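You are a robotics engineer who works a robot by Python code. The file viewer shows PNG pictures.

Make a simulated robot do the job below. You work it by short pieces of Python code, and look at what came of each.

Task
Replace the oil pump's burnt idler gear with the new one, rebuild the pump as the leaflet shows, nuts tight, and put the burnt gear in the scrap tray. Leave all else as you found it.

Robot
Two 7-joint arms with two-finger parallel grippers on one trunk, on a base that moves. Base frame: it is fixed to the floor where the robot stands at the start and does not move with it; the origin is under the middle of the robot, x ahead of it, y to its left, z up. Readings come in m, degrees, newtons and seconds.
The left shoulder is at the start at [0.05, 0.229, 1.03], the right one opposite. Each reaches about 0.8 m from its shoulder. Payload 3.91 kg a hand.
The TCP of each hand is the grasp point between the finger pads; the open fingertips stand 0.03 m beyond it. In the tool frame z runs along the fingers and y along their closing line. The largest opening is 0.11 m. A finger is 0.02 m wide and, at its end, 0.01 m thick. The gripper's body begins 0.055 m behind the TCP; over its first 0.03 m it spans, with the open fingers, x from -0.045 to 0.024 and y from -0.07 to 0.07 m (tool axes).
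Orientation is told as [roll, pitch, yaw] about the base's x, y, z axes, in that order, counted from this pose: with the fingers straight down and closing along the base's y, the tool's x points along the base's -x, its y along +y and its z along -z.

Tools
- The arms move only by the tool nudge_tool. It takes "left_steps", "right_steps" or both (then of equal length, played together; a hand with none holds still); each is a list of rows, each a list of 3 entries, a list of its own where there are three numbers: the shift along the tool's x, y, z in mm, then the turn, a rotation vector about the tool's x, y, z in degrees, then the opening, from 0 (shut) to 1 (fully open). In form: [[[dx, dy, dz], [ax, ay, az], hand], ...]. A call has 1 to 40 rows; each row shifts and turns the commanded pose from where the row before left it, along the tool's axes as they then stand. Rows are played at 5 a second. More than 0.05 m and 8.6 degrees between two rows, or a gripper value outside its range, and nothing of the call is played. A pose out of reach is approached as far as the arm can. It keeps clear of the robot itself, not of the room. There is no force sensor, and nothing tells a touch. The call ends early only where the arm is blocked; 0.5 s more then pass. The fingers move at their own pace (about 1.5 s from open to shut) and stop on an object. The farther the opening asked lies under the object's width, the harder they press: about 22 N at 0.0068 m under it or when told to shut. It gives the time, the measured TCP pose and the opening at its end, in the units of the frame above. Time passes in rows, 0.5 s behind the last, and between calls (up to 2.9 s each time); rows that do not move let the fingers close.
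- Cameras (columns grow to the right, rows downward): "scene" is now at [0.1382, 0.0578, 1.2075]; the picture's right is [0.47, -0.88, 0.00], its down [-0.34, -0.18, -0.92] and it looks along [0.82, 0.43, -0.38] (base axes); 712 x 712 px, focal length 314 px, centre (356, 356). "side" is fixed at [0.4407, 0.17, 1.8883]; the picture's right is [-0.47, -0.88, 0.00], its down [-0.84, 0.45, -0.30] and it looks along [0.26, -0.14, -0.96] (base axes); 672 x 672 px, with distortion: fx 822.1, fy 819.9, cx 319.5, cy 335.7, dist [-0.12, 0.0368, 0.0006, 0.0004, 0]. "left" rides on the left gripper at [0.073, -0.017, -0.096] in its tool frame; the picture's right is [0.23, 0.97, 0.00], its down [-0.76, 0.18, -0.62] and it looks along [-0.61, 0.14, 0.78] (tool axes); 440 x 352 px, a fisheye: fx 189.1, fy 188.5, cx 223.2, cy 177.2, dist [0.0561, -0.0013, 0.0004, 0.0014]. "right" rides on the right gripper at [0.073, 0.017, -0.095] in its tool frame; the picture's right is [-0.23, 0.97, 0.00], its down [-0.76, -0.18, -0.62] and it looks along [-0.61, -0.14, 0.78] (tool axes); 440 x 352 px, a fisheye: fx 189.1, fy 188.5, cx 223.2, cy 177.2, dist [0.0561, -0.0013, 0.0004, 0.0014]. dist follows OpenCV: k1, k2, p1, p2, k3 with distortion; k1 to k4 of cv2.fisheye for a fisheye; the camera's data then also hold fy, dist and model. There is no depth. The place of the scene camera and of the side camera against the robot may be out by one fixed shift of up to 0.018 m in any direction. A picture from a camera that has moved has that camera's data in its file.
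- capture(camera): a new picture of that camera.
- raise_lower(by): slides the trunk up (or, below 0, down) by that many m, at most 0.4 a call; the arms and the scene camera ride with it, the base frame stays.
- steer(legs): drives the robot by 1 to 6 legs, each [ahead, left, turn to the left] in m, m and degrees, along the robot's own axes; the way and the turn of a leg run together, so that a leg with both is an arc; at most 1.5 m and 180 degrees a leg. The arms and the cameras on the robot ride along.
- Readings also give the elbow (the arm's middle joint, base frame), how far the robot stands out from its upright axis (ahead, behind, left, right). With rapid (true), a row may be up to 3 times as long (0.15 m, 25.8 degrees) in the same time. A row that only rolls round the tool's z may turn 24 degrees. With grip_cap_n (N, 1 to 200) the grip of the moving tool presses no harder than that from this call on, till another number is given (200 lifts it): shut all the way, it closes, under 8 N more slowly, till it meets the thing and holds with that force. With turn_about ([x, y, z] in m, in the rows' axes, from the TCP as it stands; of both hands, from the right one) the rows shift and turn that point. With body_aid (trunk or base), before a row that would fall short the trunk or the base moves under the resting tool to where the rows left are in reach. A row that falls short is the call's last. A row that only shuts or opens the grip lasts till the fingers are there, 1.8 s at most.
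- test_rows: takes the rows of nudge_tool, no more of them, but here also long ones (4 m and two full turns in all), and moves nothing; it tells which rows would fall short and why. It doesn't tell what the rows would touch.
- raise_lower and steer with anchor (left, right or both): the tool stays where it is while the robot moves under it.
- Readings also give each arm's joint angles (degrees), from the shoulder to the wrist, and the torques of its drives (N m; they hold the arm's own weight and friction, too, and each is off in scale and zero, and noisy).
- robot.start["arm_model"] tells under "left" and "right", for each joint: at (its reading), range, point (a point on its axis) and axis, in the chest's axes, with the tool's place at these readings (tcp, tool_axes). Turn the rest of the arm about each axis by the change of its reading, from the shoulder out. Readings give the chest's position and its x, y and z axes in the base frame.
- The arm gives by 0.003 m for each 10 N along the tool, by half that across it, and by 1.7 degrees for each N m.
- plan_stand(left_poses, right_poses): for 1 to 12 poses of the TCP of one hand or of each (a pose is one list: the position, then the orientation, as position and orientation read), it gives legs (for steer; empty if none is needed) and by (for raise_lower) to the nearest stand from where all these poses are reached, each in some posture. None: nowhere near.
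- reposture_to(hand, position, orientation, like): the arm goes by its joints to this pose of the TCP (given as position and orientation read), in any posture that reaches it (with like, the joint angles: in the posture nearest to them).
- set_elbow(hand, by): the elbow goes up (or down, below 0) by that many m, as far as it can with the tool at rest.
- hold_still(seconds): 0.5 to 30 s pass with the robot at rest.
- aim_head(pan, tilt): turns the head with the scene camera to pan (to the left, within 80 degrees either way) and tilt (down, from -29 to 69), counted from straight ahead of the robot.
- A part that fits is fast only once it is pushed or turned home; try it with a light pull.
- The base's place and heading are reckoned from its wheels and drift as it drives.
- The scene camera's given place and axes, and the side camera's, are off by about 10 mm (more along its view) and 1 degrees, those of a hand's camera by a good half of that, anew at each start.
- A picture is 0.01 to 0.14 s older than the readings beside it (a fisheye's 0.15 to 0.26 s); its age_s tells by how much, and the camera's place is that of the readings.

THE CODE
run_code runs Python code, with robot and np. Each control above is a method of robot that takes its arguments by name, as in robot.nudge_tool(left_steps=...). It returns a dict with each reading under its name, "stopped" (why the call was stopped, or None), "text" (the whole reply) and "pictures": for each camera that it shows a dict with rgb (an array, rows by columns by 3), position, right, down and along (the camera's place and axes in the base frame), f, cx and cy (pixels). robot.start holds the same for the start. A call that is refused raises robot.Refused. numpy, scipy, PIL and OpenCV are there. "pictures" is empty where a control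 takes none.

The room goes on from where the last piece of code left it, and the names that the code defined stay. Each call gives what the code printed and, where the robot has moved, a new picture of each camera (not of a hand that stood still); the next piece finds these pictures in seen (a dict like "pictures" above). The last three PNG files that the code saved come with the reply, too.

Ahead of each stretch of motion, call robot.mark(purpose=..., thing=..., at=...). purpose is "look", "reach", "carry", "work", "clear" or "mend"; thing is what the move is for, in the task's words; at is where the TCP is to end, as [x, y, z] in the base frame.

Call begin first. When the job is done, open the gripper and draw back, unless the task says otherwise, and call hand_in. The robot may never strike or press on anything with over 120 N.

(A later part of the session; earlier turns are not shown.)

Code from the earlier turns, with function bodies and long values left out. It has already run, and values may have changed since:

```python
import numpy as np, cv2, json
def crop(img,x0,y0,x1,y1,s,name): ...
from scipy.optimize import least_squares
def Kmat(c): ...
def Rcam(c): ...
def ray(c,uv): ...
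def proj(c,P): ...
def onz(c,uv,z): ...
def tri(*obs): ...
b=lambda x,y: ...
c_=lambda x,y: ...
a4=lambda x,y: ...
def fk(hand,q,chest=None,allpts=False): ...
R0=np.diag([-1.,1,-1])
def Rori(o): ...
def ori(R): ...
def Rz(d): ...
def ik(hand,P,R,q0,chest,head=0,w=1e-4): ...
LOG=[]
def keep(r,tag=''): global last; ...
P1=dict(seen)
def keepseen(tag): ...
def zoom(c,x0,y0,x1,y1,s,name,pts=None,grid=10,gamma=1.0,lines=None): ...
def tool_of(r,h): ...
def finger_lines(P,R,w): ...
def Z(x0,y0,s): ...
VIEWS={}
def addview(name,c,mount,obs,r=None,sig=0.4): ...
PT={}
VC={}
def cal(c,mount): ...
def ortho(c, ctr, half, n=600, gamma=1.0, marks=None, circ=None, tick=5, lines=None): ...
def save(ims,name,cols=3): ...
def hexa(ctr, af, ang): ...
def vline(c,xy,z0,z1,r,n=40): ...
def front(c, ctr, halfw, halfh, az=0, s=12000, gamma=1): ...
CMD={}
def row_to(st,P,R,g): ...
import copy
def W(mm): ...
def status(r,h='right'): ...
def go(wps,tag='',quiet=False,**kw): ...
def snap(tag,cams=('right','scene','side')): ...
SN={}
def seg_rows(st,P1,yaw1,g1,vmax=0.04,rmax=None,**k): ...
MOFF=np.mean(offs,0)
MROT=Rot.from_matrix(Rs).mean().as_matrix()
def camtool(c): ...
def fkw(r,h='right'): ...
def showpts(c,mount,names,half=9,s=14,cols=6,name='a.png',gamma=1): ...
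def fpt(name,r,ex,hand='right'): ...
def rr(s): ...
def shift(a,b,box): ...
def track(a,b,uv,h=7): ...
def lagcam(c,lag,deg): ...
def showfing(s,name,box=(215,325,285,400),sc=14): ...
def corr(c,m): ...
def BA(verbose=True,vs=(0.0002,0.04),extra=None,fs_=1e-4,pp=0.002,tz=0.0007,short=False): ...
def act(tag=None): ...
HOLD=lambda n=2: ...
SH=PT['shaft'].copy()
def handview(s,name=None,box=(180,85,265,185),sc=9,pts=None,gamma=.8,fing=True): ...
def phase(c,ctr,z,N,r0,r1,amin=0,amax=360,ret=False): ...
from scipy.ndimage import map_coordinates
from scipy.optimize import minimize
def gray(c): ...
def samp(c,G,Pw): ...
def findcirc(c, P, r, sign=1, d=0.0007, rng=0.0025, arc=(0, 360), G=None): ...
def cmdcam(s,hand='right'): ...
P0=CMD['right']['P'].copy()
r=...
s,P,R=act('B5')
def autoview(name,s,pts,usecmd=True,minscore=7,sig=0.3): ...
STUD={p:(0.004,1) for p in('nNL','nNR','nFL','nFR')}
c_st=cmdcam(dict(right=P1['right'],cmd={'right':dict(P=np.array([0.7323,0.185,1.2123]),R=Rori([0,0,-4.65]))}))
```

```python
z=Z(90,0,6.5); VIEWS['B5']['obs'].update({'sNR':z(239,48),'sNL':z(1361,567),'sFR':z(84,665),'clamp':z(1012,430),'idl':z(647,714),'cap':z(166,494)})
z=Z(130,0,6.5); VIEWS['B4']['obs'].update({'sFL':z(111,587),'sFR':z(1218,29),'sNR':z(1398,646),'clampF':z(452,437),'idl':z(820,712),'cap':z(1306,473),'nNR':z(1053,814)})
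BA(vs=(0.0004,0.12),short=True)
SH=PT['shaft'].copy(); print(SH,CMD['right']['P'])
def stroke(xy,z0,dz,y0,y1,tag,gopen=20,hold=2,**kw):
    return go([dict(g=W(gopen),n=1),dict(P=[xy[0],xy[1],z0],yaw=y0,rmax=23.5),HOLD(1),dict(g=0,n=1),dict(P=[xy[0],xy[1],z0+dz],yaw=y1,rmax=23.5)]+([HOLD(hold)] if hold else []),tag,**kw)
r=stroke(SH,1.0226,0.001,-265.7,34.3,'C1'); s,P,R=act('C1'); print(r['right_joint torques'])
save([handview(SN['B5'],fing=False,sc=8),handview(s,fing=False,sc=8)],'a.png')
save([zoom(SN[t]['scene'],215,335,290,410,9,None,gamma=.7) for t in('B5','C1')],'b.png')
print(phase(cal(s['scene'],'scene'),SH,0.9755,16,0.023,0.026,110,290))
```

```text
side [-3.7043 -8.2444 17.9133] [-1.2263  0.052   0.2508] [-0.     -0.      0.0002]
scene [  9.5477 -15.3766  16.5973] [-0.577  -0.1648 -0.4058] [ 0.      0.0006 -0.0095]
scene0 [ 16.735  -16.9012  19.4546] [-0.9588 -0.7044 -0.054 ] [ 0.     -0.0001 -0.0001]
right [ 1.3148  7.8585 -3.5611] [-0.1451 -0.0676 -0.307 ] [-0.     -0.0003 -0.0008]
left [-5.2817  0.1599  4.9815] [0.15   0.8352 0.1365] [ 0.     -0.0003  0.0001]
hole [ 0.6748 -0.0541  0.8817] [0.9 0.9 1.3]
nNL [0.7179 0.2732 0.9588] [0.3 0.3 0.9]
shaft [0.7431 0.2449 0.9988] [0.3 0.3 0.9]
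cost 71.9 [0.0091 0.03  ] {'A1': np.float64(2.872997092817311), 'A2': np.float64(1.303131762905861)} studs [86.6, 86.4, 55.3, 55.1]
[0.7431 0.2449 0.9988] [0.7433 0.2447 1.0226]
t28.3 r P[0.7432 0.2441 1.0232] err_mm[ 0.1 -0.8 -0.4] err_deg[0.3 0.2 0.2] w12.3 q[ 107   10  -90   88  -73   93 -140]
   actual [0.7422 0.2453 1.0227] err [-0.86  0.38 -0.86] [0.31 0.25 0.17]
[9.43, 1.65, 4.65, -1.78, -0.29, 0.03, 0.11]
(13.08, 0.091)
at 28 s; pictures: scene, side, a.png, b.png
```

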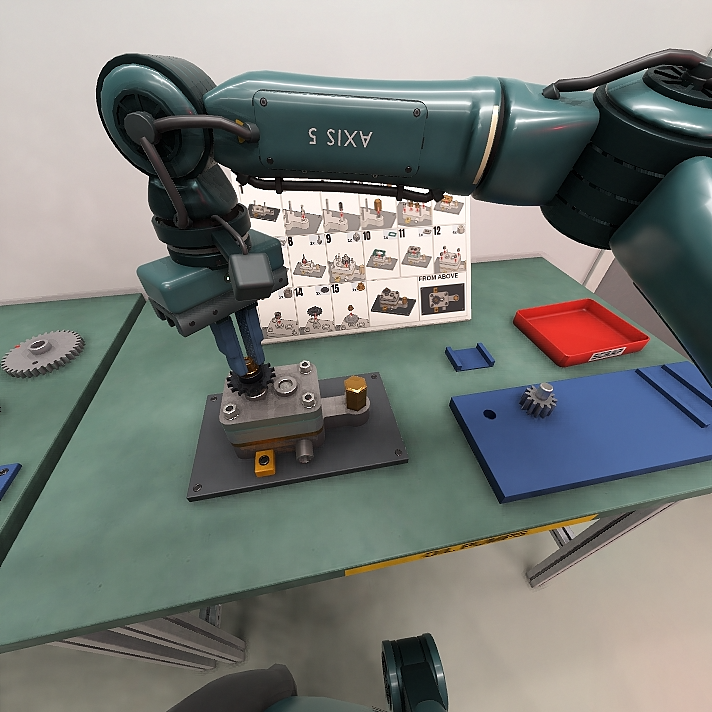

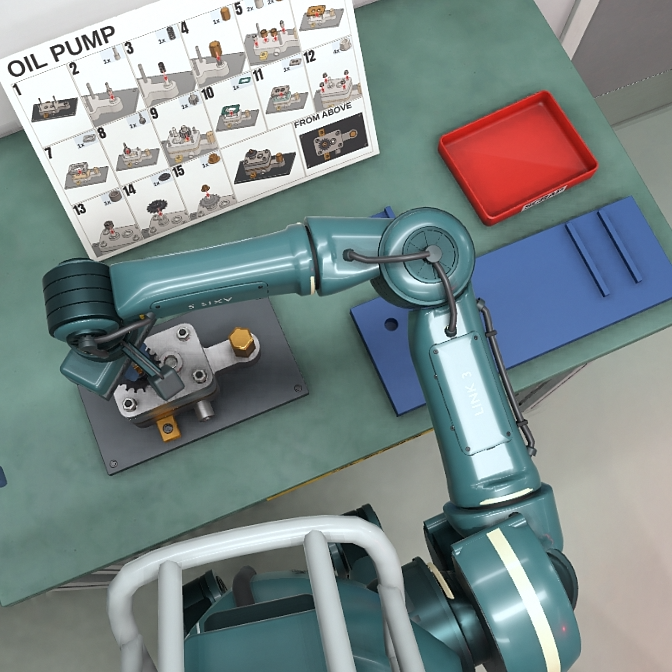

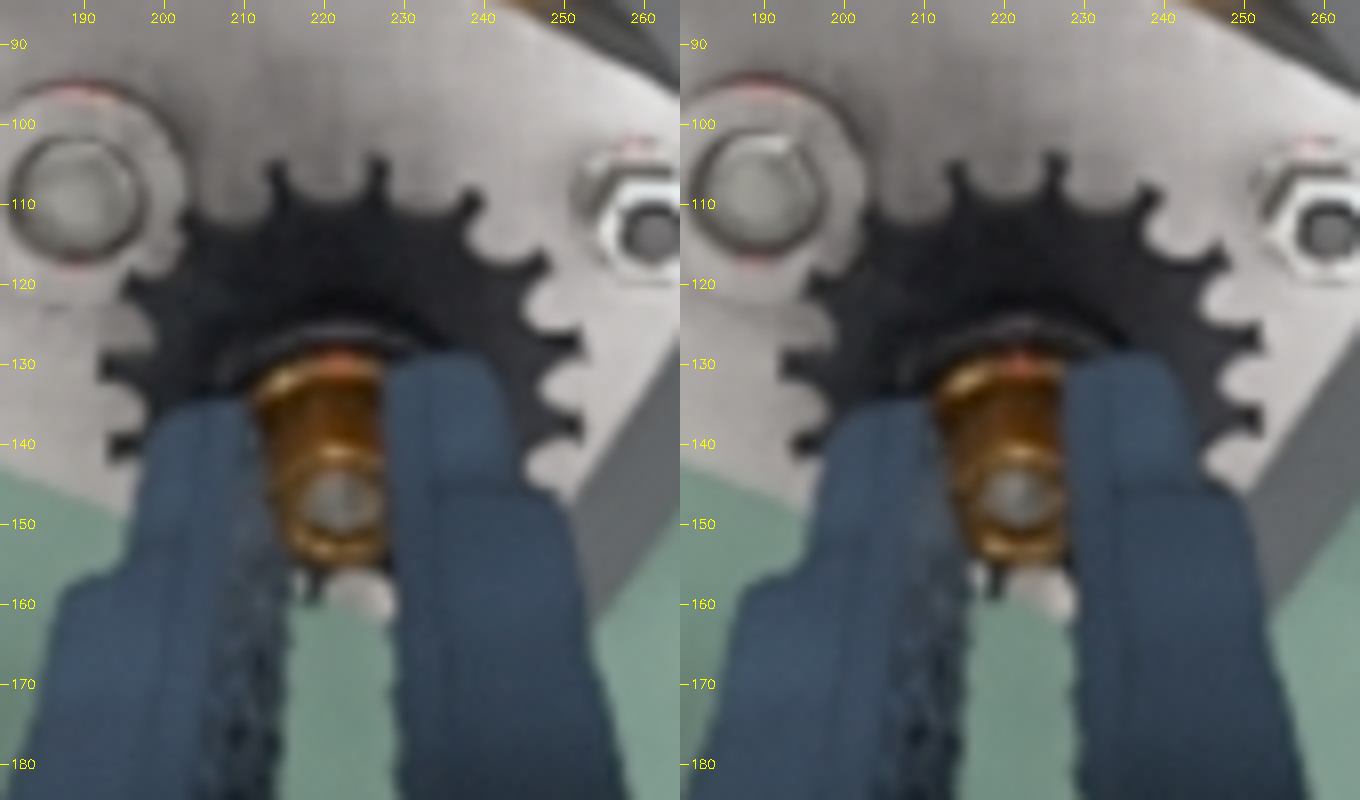

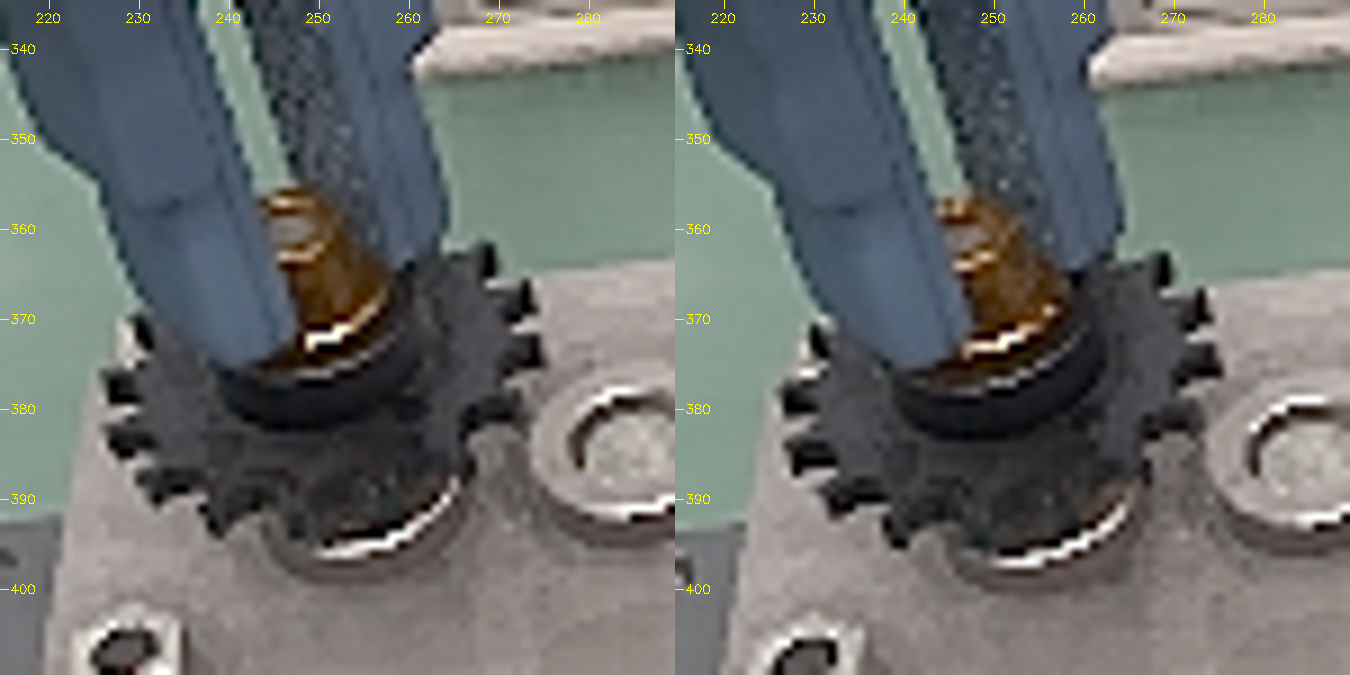

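```python
r=go([dict(g=W(20),n=1),dict(yaw=0),HOLD(2)],'C2'); s,P,R=act('C2')
print(r['chest position'],s['scene']['position'])
def align(a,b,box):
    x0,y0,x1,y1=box; A=gray(a)[y0:y1,x0:x1];B=gray(b)[y0:y1,x0:x1]
    w=np.eye(2,3,dtype=np.float32); cc,w=cv2.findTransformECC(A,B,w,cv2.MOTION_TRANSLATION,(3,100,1e-6)); return w[:,2]
def aligned(b,box=(200,400,330,480),ref=None):
    ref=ref or P1['scene']; t=align(ref,b,box)
    return cv2.warpAffine(b['rgb'],np.array([[1,0,t[0]],[0,1,t[1]]],np.float32),b['rgb'].shape[1::-1],flags=cv2.INTER_CUBIC|cv2.WARP_INVERSE_MAP),t
ims=[]
for c in (P1['scene'],SN['B4']['scene'],SN['B5']['scene'],SN['C1']['scene'],s['scene']):
    im,t=aligned(c); print(t,c['position']); ims.append(zoom(im,222,348,278,404,9,None,gamma=.7))
save(ims,'a.png')
save([handview(SN['B1'],fing=False,box=(200,120,245,165),sc=15),handview(s,fing=False,box=(200,120,245,165),sc=15)],'b.png')
```

```text
t29.9 r P[0.7431 0.2446 1.0227] err_mm[-0.  -0.3 -0.9] err_deg[ 0.2 -0.2  0. ] w20.1 q[ 109    9  -93   88  -71   91 -106]
   actual [0.7436 0.2455 1.0229] err [ 0.47  0.63 -0.65] [ 0.31 -0.03  0.07]
[0.3207, 0.2482, 1.1005] [0.4537 0.2144 1.2388]
[ 0. -0.] [0.4537 0.2144 1.2376]
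[-0.0806 -0.142 ] [0.4537 0.2145 1.2374]
[-0.1713 -0.4243] [0.4537 0.2144 1.2367]
[0.2611 0.5327] [0.4533 0.2145 1.2389]
[0.1501 0.6306] [0.4537 0.2144 1.2388]
at 30 s; pictures: scene, right, side, a.png, b.png
```

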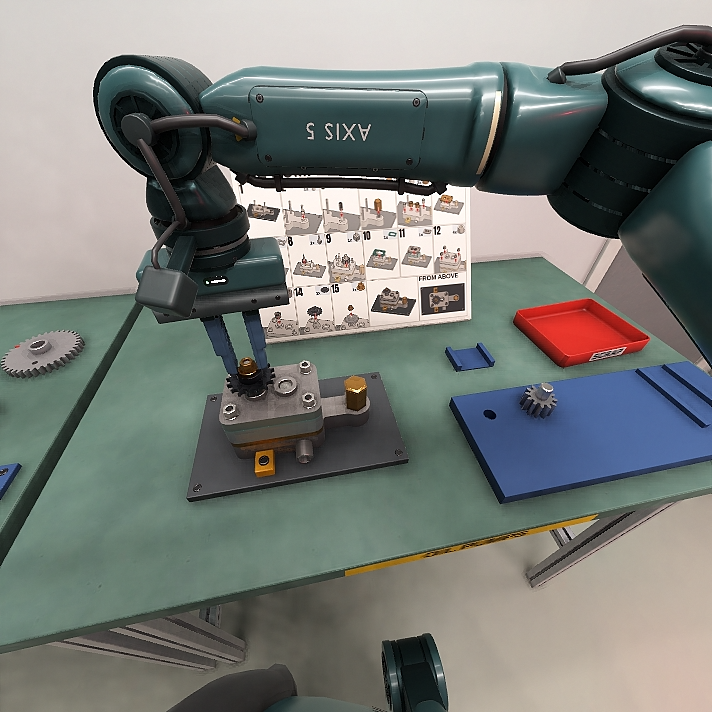

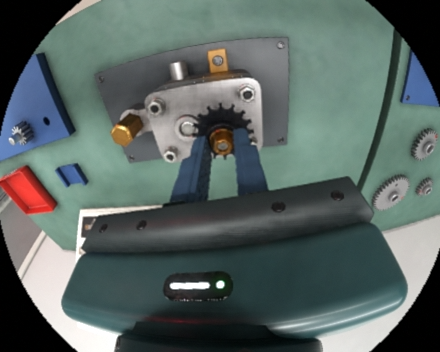

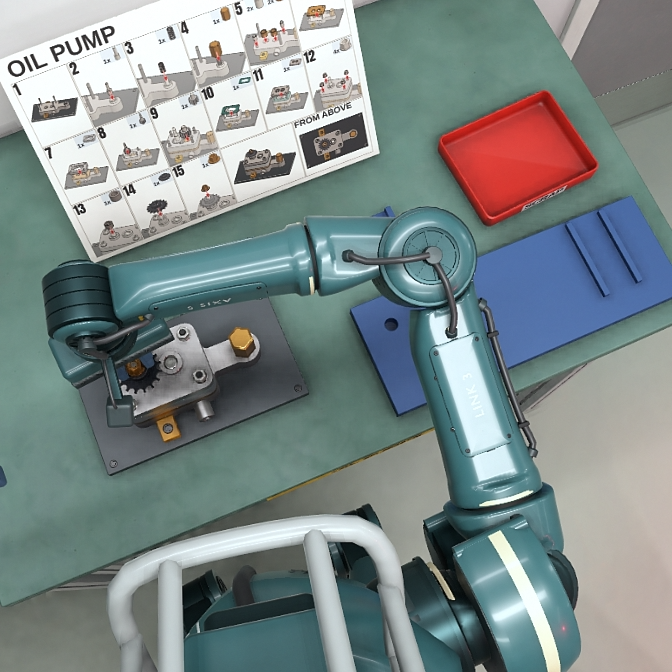

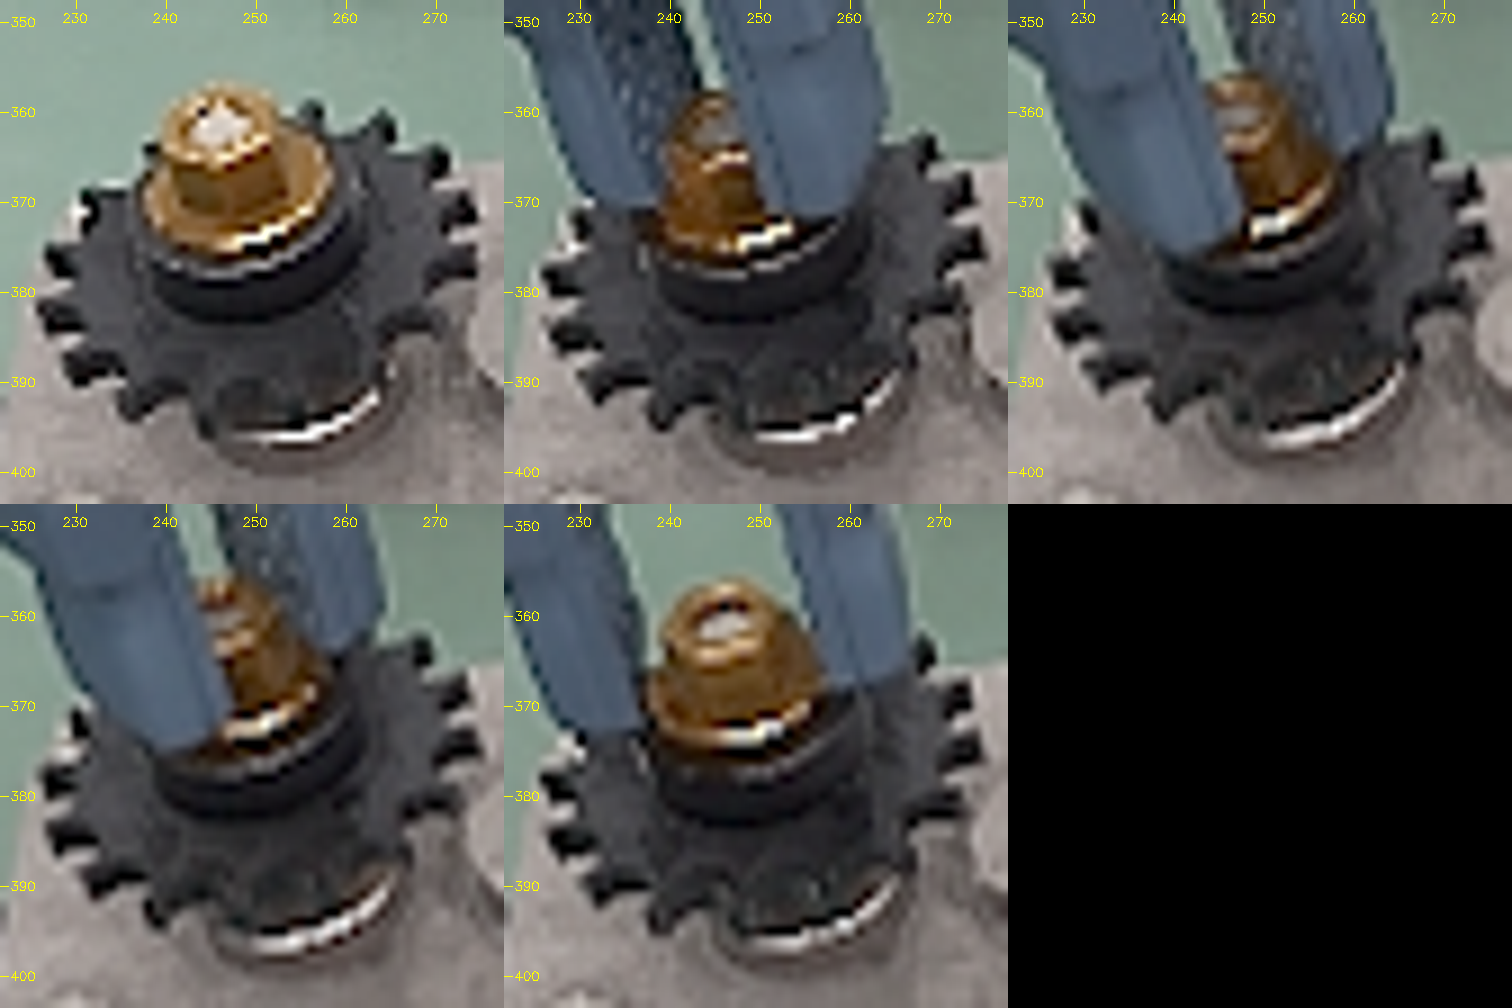

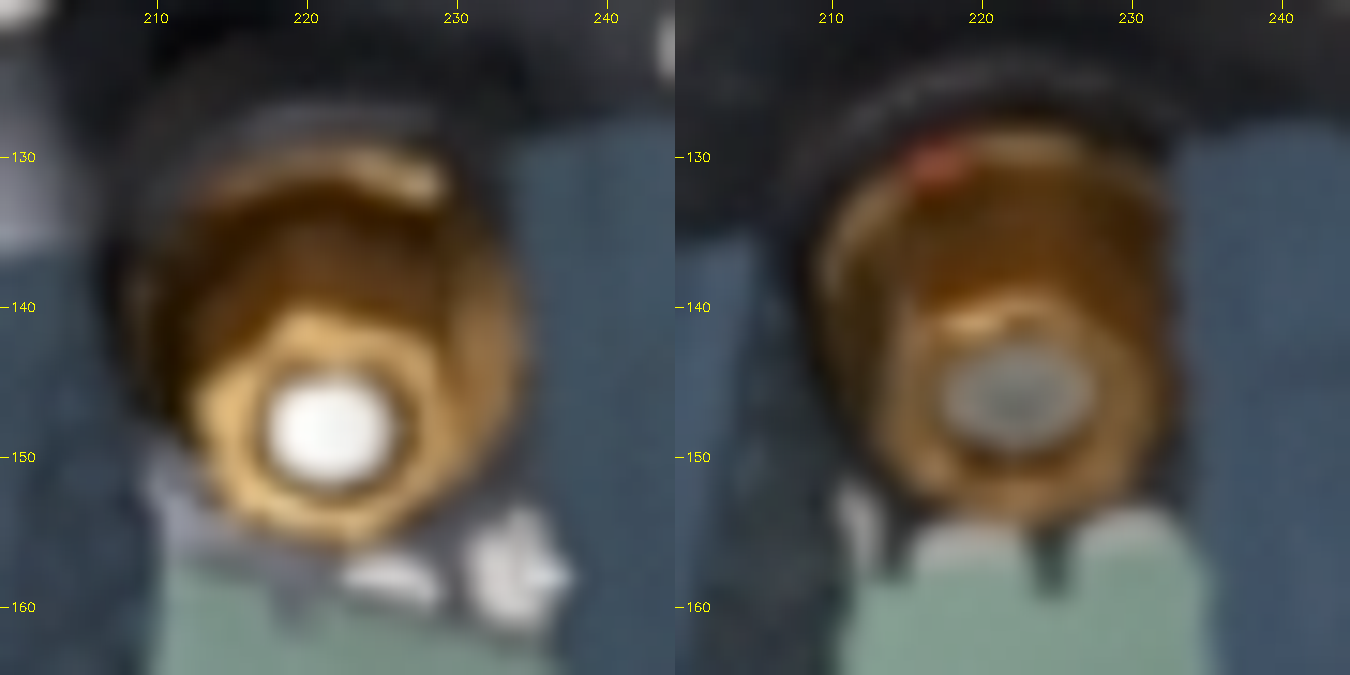

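```python
def pnp(s,pts=None,verbose=True,free=(0,1,2),minscore=7):
    # true hand position minus commanded, from the stud tops
    c0=cmdcam(s); c=cal(c0,'right'); G=gray(c); X=[];U=[];nm=[]
    for p,(r_,sg) in (pts or dict(STUD,clamp=(0.0057,1),clampF=(0.0057,1))).items():
        uv=proj(c,PT[p])[0]
        if not(8<uv[0]<432 and 8<uv[1]<170) or (abs(uv[0]-222)<32 and uv[1]>122): continue
        q,sc_=findcirc(c,PT[p],r_,sg,G=G,rng=0.0025)
        if sc_>minscore: X.append(PT[p]);U.append(proj(c,q)[0]);nm.append(p)
    def f(x):
        d=dict(c); d['position']=c['position']+x/1000; return np.r_[(proj(d,X)-U).ravel()/0.25,x/3]
    o=least_squares(f,np.zeros(3))
    if verbose: print('   pnp',nm,np.round(o.x,2),'rms %.2f'%np.sqrt(np.mean(o.fun[:-3]**2)*.25**2))
    return o.x/1000
for t in ('B1','B4','B5','C1','C2'): pnp(SN[t])
r=go([dict(P=[SH[0],SH[1],1.0228],yaw=-265.7,rmax=23.5),HOLD(1),dict(g=0,n=1),dict(P=[SH[0],SH[1],1.0258],yaw=34.3,rmax=23.5),HOLD(2)],'C3'); s,P,R=act('C3'); pnp(s)
def gapview(tags,name='a.png',box=(222,344,278,400),hb=(200,115,245,160)):
    ims=[zoom(aligned(SN[t]['scene'])[0],*box,8,None,gamma=.7) for t in tags]+[handview(SN[t],fing=False,box=hb,sc=448/45+1e-6) for t in tags]
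    save(ims,name,len(tags))
gapview(['B5','C1','C3'])
```

```text
pnp ['nNR', 'nFR'] [-0.03 -0.42 -0.13] rms 0.01
   pnp ['nFL', 'nFR'] [0.46 0.02 0.52] rms 0.11
   pnp ['nNL', 'nNR', 'nFR'] [-0.35 -0.39  0.62] rms 0.18
   pnp ['nNL', 'nNR', 'nFR'] [-0.09 -0.36  0.95] rms 0.10
   pnp ['nNL', 'nNR', 'nFR'] [-0.05 -0.13  0.51] rms 0.15
t36.6 r P[0.7435 0.2445 1.0232] err_mm[ 0.4 -0.4 -2.6] err_deg[ 0.3  0.1 -0.1] w12.3 q[ 107    9  -90   88  -73   93 -140]
   actual [0.7439 0.2455 1.0229] err [ 0.84  0.59 -2.92] [ 0.36  0.16 -0.13]
   pnp ['nNL', 'nNR', 'nFR'] [ 0.14 -0.01 -1.21] rms 0.15
at 37 s; pictures: scene, right, side, a.png
```

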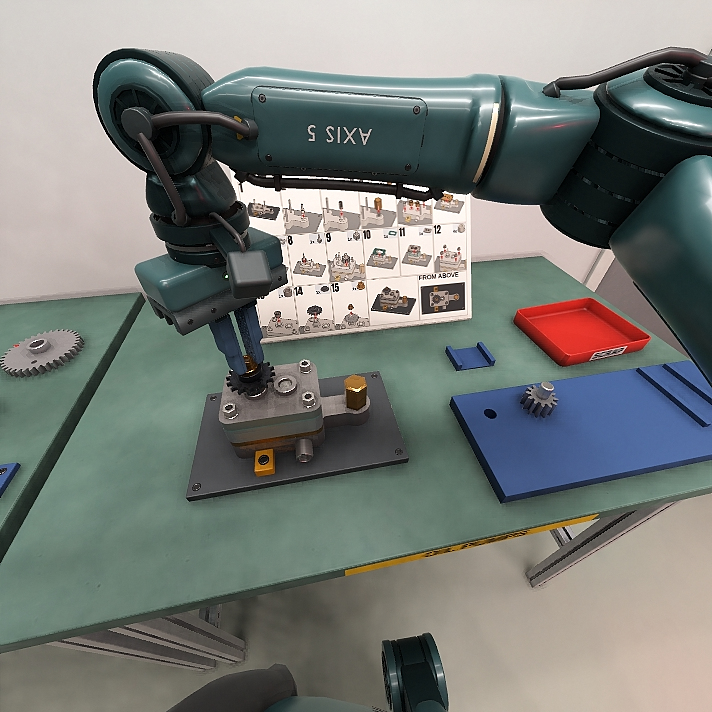

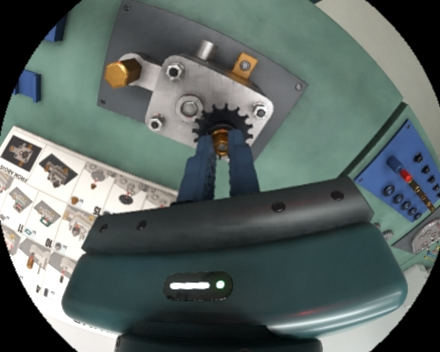

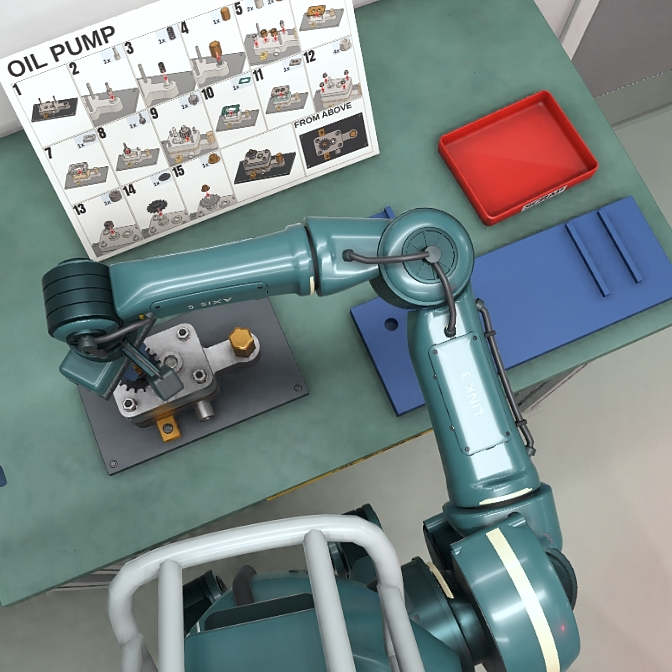

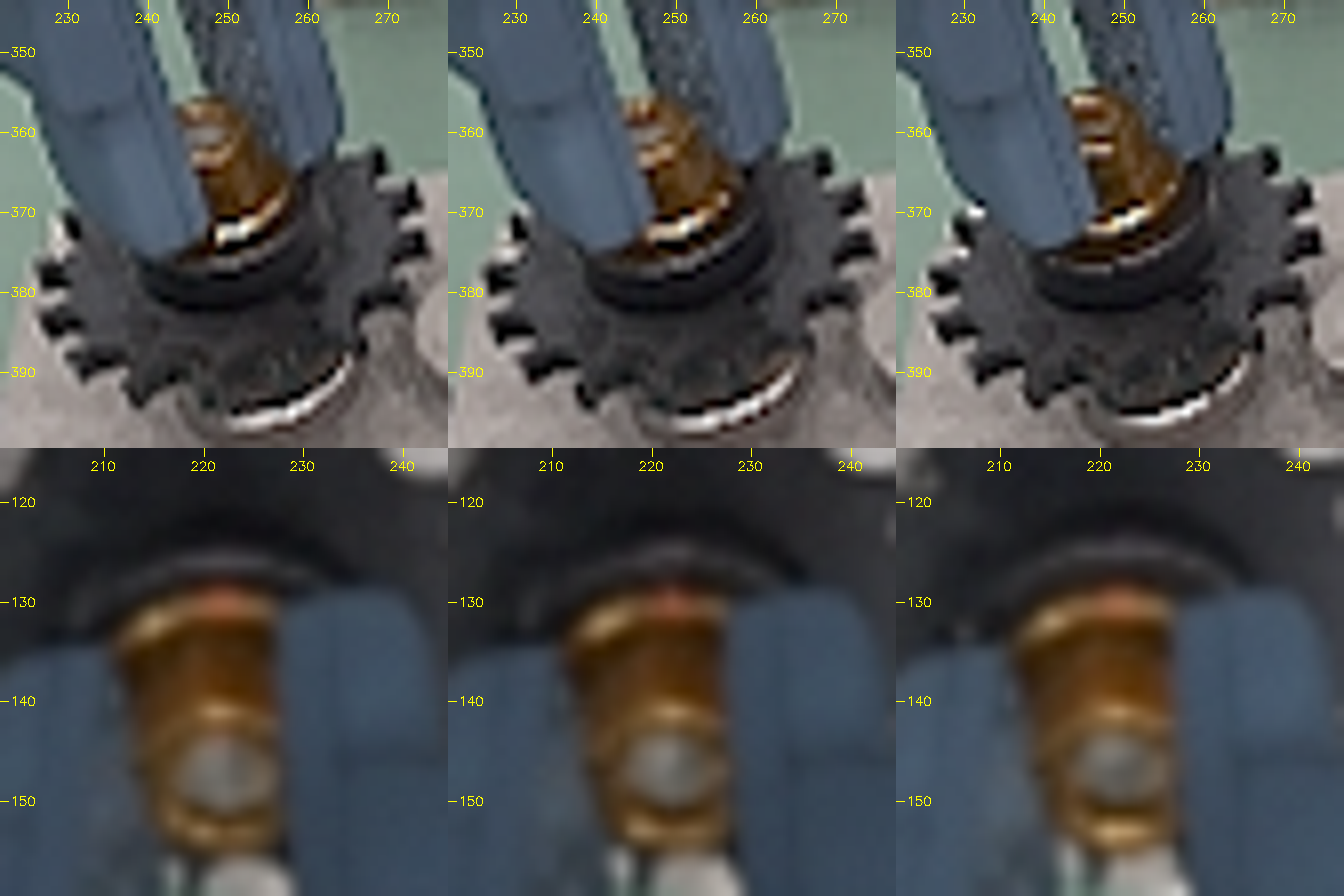

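```python
def zerr(r):
    c=robot.capture(camera='right')['pictures']['right']; P,_=camtool(c); Pf,_=fkw(r); z=CMD['right']['P'][2]
    return np.array([r['right_position'][2]-z,P[2]-z,Pf[2]-z])*1000
zz=1.0228; tags=[]
for i in range(3):
    zz+=0.0009; t='D%d'%i
    r=stroke(SH,zz,0.0033,-265.7,34.3,t,hold=1); e=zerr(r); s=snap(t); p=pnp(s); tags.append(t)
    print(i,zz,np.round(e,1),r['right_joint torques'])
    if r['stopped'] or e[:2].mean()>-1.8 or r['right_gripper_width']<0.011: break
gapview((['C1','C3']+tags)[-3:])
```

```text
t44.0 r P[0.7433 0.2441 1.0239] err_mm[ 0.2 -0.8 -3.1] err_deg[ 0.1 -0.1  0.3] w12.3 q[ 107    9  -90   88  -74   94 -140]
   pnp ['nNL', 'nNR', 'nFR'] [-0.37 -0.23 -1.39] rms 0.59
0 1.0236999999999998 [-3.1 -3.3 -2.6] [11.32, 1.23, 6.96, -1.62, 0.08, 0.2, -0.02]
t51.3 r P[0.7438 0.245  1.0282] err_mm[0.7 0.1 0.3] err_deg[0.2 0.1 0. ] w12.3 q[ 107    9  -89   87  -73   94 -140]
   pnp ['nNL', 'nNR', 'nFR'] [-1.93  0.4   1.43] rms 1.91
1 1.0245999999999997 [ 0.3 -0.3 -0. ] [9.37, 1.36, 5.76, -1.36, 0.03, 0.18, -0.01]
at 51 s; pictures: scene, right, side, a.png
```

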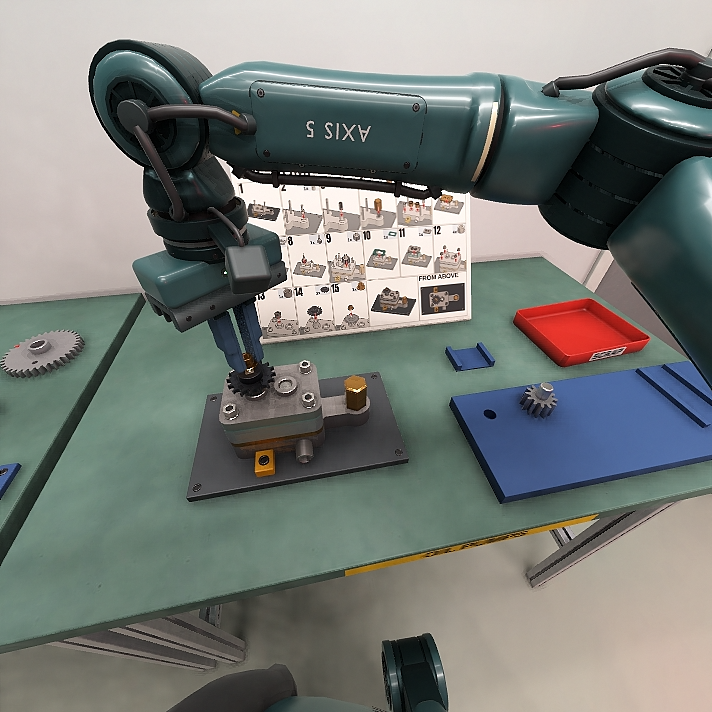

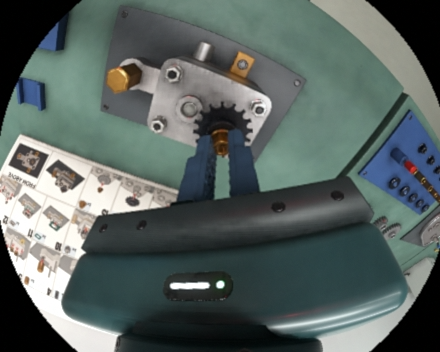

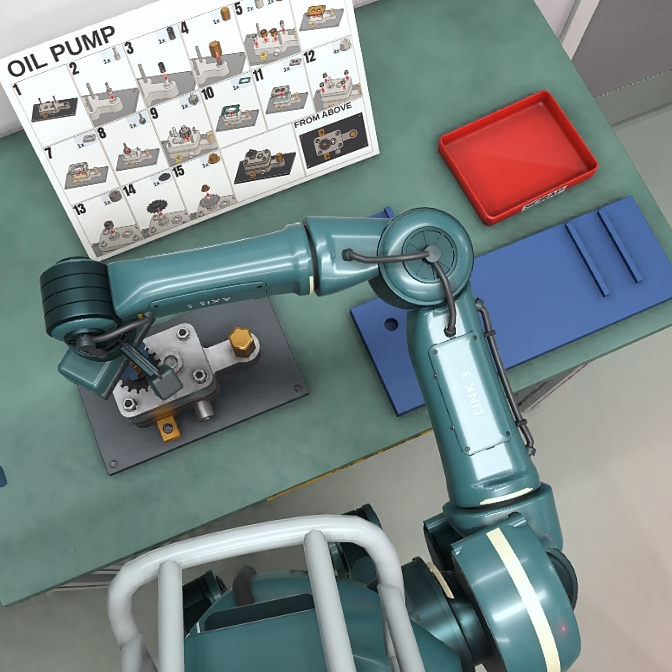

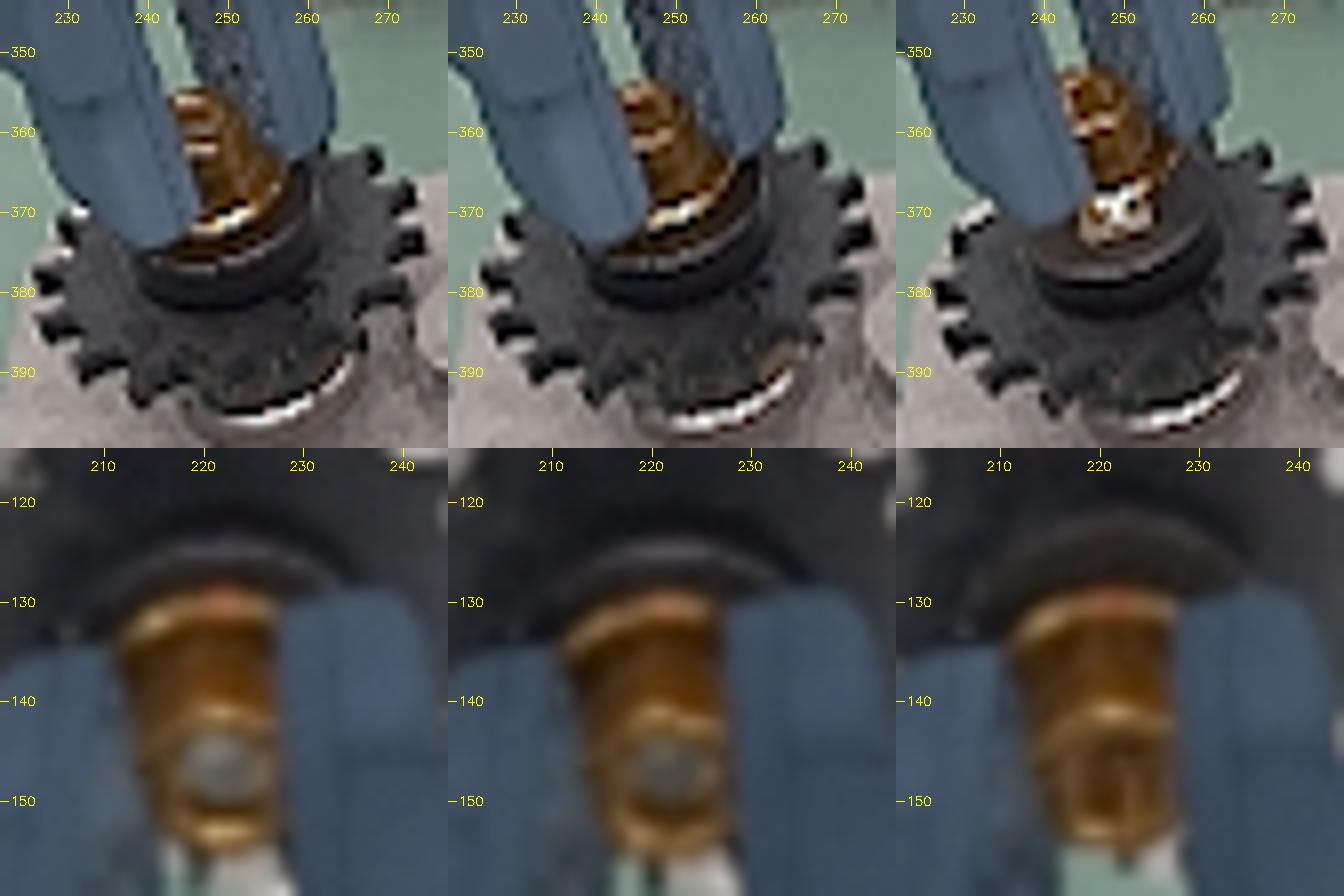

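```python
def rounded(pts,rad):
    pts=[np.array(p,float) for p in pts]; out=[pts[0]]
    for i in range(1,len(pts)-1):
        a,b,c=pts[i-1],pts[i],pts[i+1]; r_=rad[i-1] if hasattr(rad,'__len__') else rad
        r1=min(r_,np.linalg.norm(a-b)*(0.5 if i>1 else 0.9)); r2=min(r_,np.linalg.norm(c-b)*(0.5 if i<len(pts)-2 else 0.9))
        p=b+(a-b)/np.linalg.norm(a-b)*r1; q=b+(c-b)/np.linalg.norm(c-b)*r2
        for t in np.linspace(0,1,12): out.append((1-t)**2*p+2*t*(1-t)*b+t*t*q)
    out.append(pts[-1]); return np.array(out)
def path_rows(st,pts,yaw1=None,g=None,rad=0.03,v0=0.008,v1=0.006,vmax=0.044,acc=0.009,ys=(0.0,0.0),gs=0.0):
    # flowing path through pts; the yaw turns between ys[0] m after the start and ys[1] m before the end; the grip changes gs m after the start
    C=rounded([st['P']]+list(pts),rad); s=np.r_[0,np.cumsum(np.linalg.norm(np.diff(C,axis=0),axis=1))]; L=s[-1]
    y0=st['yaw']; yaw1=y0 if yaw1 is None else yaw1; g0=st['g']; g=g0 if g is None else g
    u=np.linspace(0,L,1500); Y=y0+(yaw1-y0)*np.clip((u-ys[0])/max(L-ys[0]-ys[1],1e-6),0,1)
    v=np.minimum(vmax,np.minimum(np.sqrt(v0**2+2*acc*u),np.sqrt(v1**2+2*acc*(L-u))))
    dt=np.maximum(np.diff(u)/(0.5*(v[1:]+v[:-1])),np.abs(np.diff(Y))/8.4); T=np.r_[0,np.cumsum(dt)]; n=int(np.ceil(T[-1]))
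    rows=[]
    for t in np.linspace(0,T[-1],n+1)[1:]:
        uu=np.interp(t,T,u); P=np.array([np.interp(uu,s,C[:,k]) for k in range(3)])
        rows.append(row_to(st,P,Rz(np.interp(t,T,Y))@R0,g if uu>=gs else g0))
    st['yaw']=yaw1; return rows
def build(wps):
    st=copy.deepcopy(CMD['right']); rows=[]
    for w in wps:
        w=dict(w)
        if 'path' in w: rows+=path_rows(st,w.pop('path'),w.pop('yaw',None),**w); continue
        P=w.pop('P',st['P']); y=w.pop('yaw',st['yaw']); g=w.pop('g',st['g']); rows+=seg_rows(st,P,y,g,**w)
    return st,rows
def go(wps,tag='',quiet=False,**kw):
    st,rows=build(wps); assert len(rows)<=40,len(rows)
    r=robot.nudge_tool(right_steps=rows,**kw); CMD['right']=st
    keep(r,tag); LOG[-1][1]['cmd']=copy.deepcopy(st)
    if not quiet or r['stopped']: status(r)
    return r
def check(wps):
    st,rows=build(wps); print(len(rows),'rows',robot.test_rows(right_steps=rows)['text'][:600])
MU=(PT['mFR']-PT['mFL']); MU[2]=0; MU/=np.linalg.norm(MU); MV=np.array([-MU[1],MU[0],0])
def mat(a,b,z): p=PT['mNL']+MU*a+MV*b; return np.array([p[0],p[1],z])
print(MU,MV,mat(.025,.055,0))
PL={}; PL['fn']=mat(0.025,0.058,0.930)
wp=[dict(P=[SH[0],SH[1],1.040],n=3),dict(path=[[SH[0],SH[1],1.056],[0.665,0.03,1.01],PL['fn']+[0,0,0.045],PL['fn']],yaw=-5.7,ys=(0.01,0.02)),HOLD(2)]
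check(wp)
robot.mark(purpose='carry',thing='flange nut',at=[PL['fn'][0],PL['fn'][1],0.918])
r=go(wp,'E1'); s,P,R=act('E1')
c=cal(cmdcam(s),'right'); zoom(s['right'],60,20,330,200,5.5,'a.png',pts=proj(c,[PT[p] for p in PT]))
zoom(s['scene'],435,370,600,515,9,'b.png',lines=[proj(cal(s['scene'],'scene'),l) for l in finger_lines(CMD['right']['P'],CMD['right']['R'],.0123)])
zoom(s['scene'],200,340,340,440,10,'c.png',gamma=.7)
```

```text
[-0.0917 -0.9958  0.    ] [ 0.9958 -0.0917  0.    ] [ 0.6235 -0.0344  0.    ]
17 rows every row is in reach
t54.8 r P[ 0.6267 -0.0352  0.9305] err_mm[ 0.2 -0.5  0.5] err_deg[ 0.1 -0.1  0. ] w12.3 q[ 101   70  -98  133  -86   89 -116]
   actual [ 0.6264 -0.0348  0.9292] err [-0.04 -0.06 -0.85] [ 0.09 -0.07  0.03]
at 55 s; pictures: scene, right, side, a.png, b.png, c.png
```

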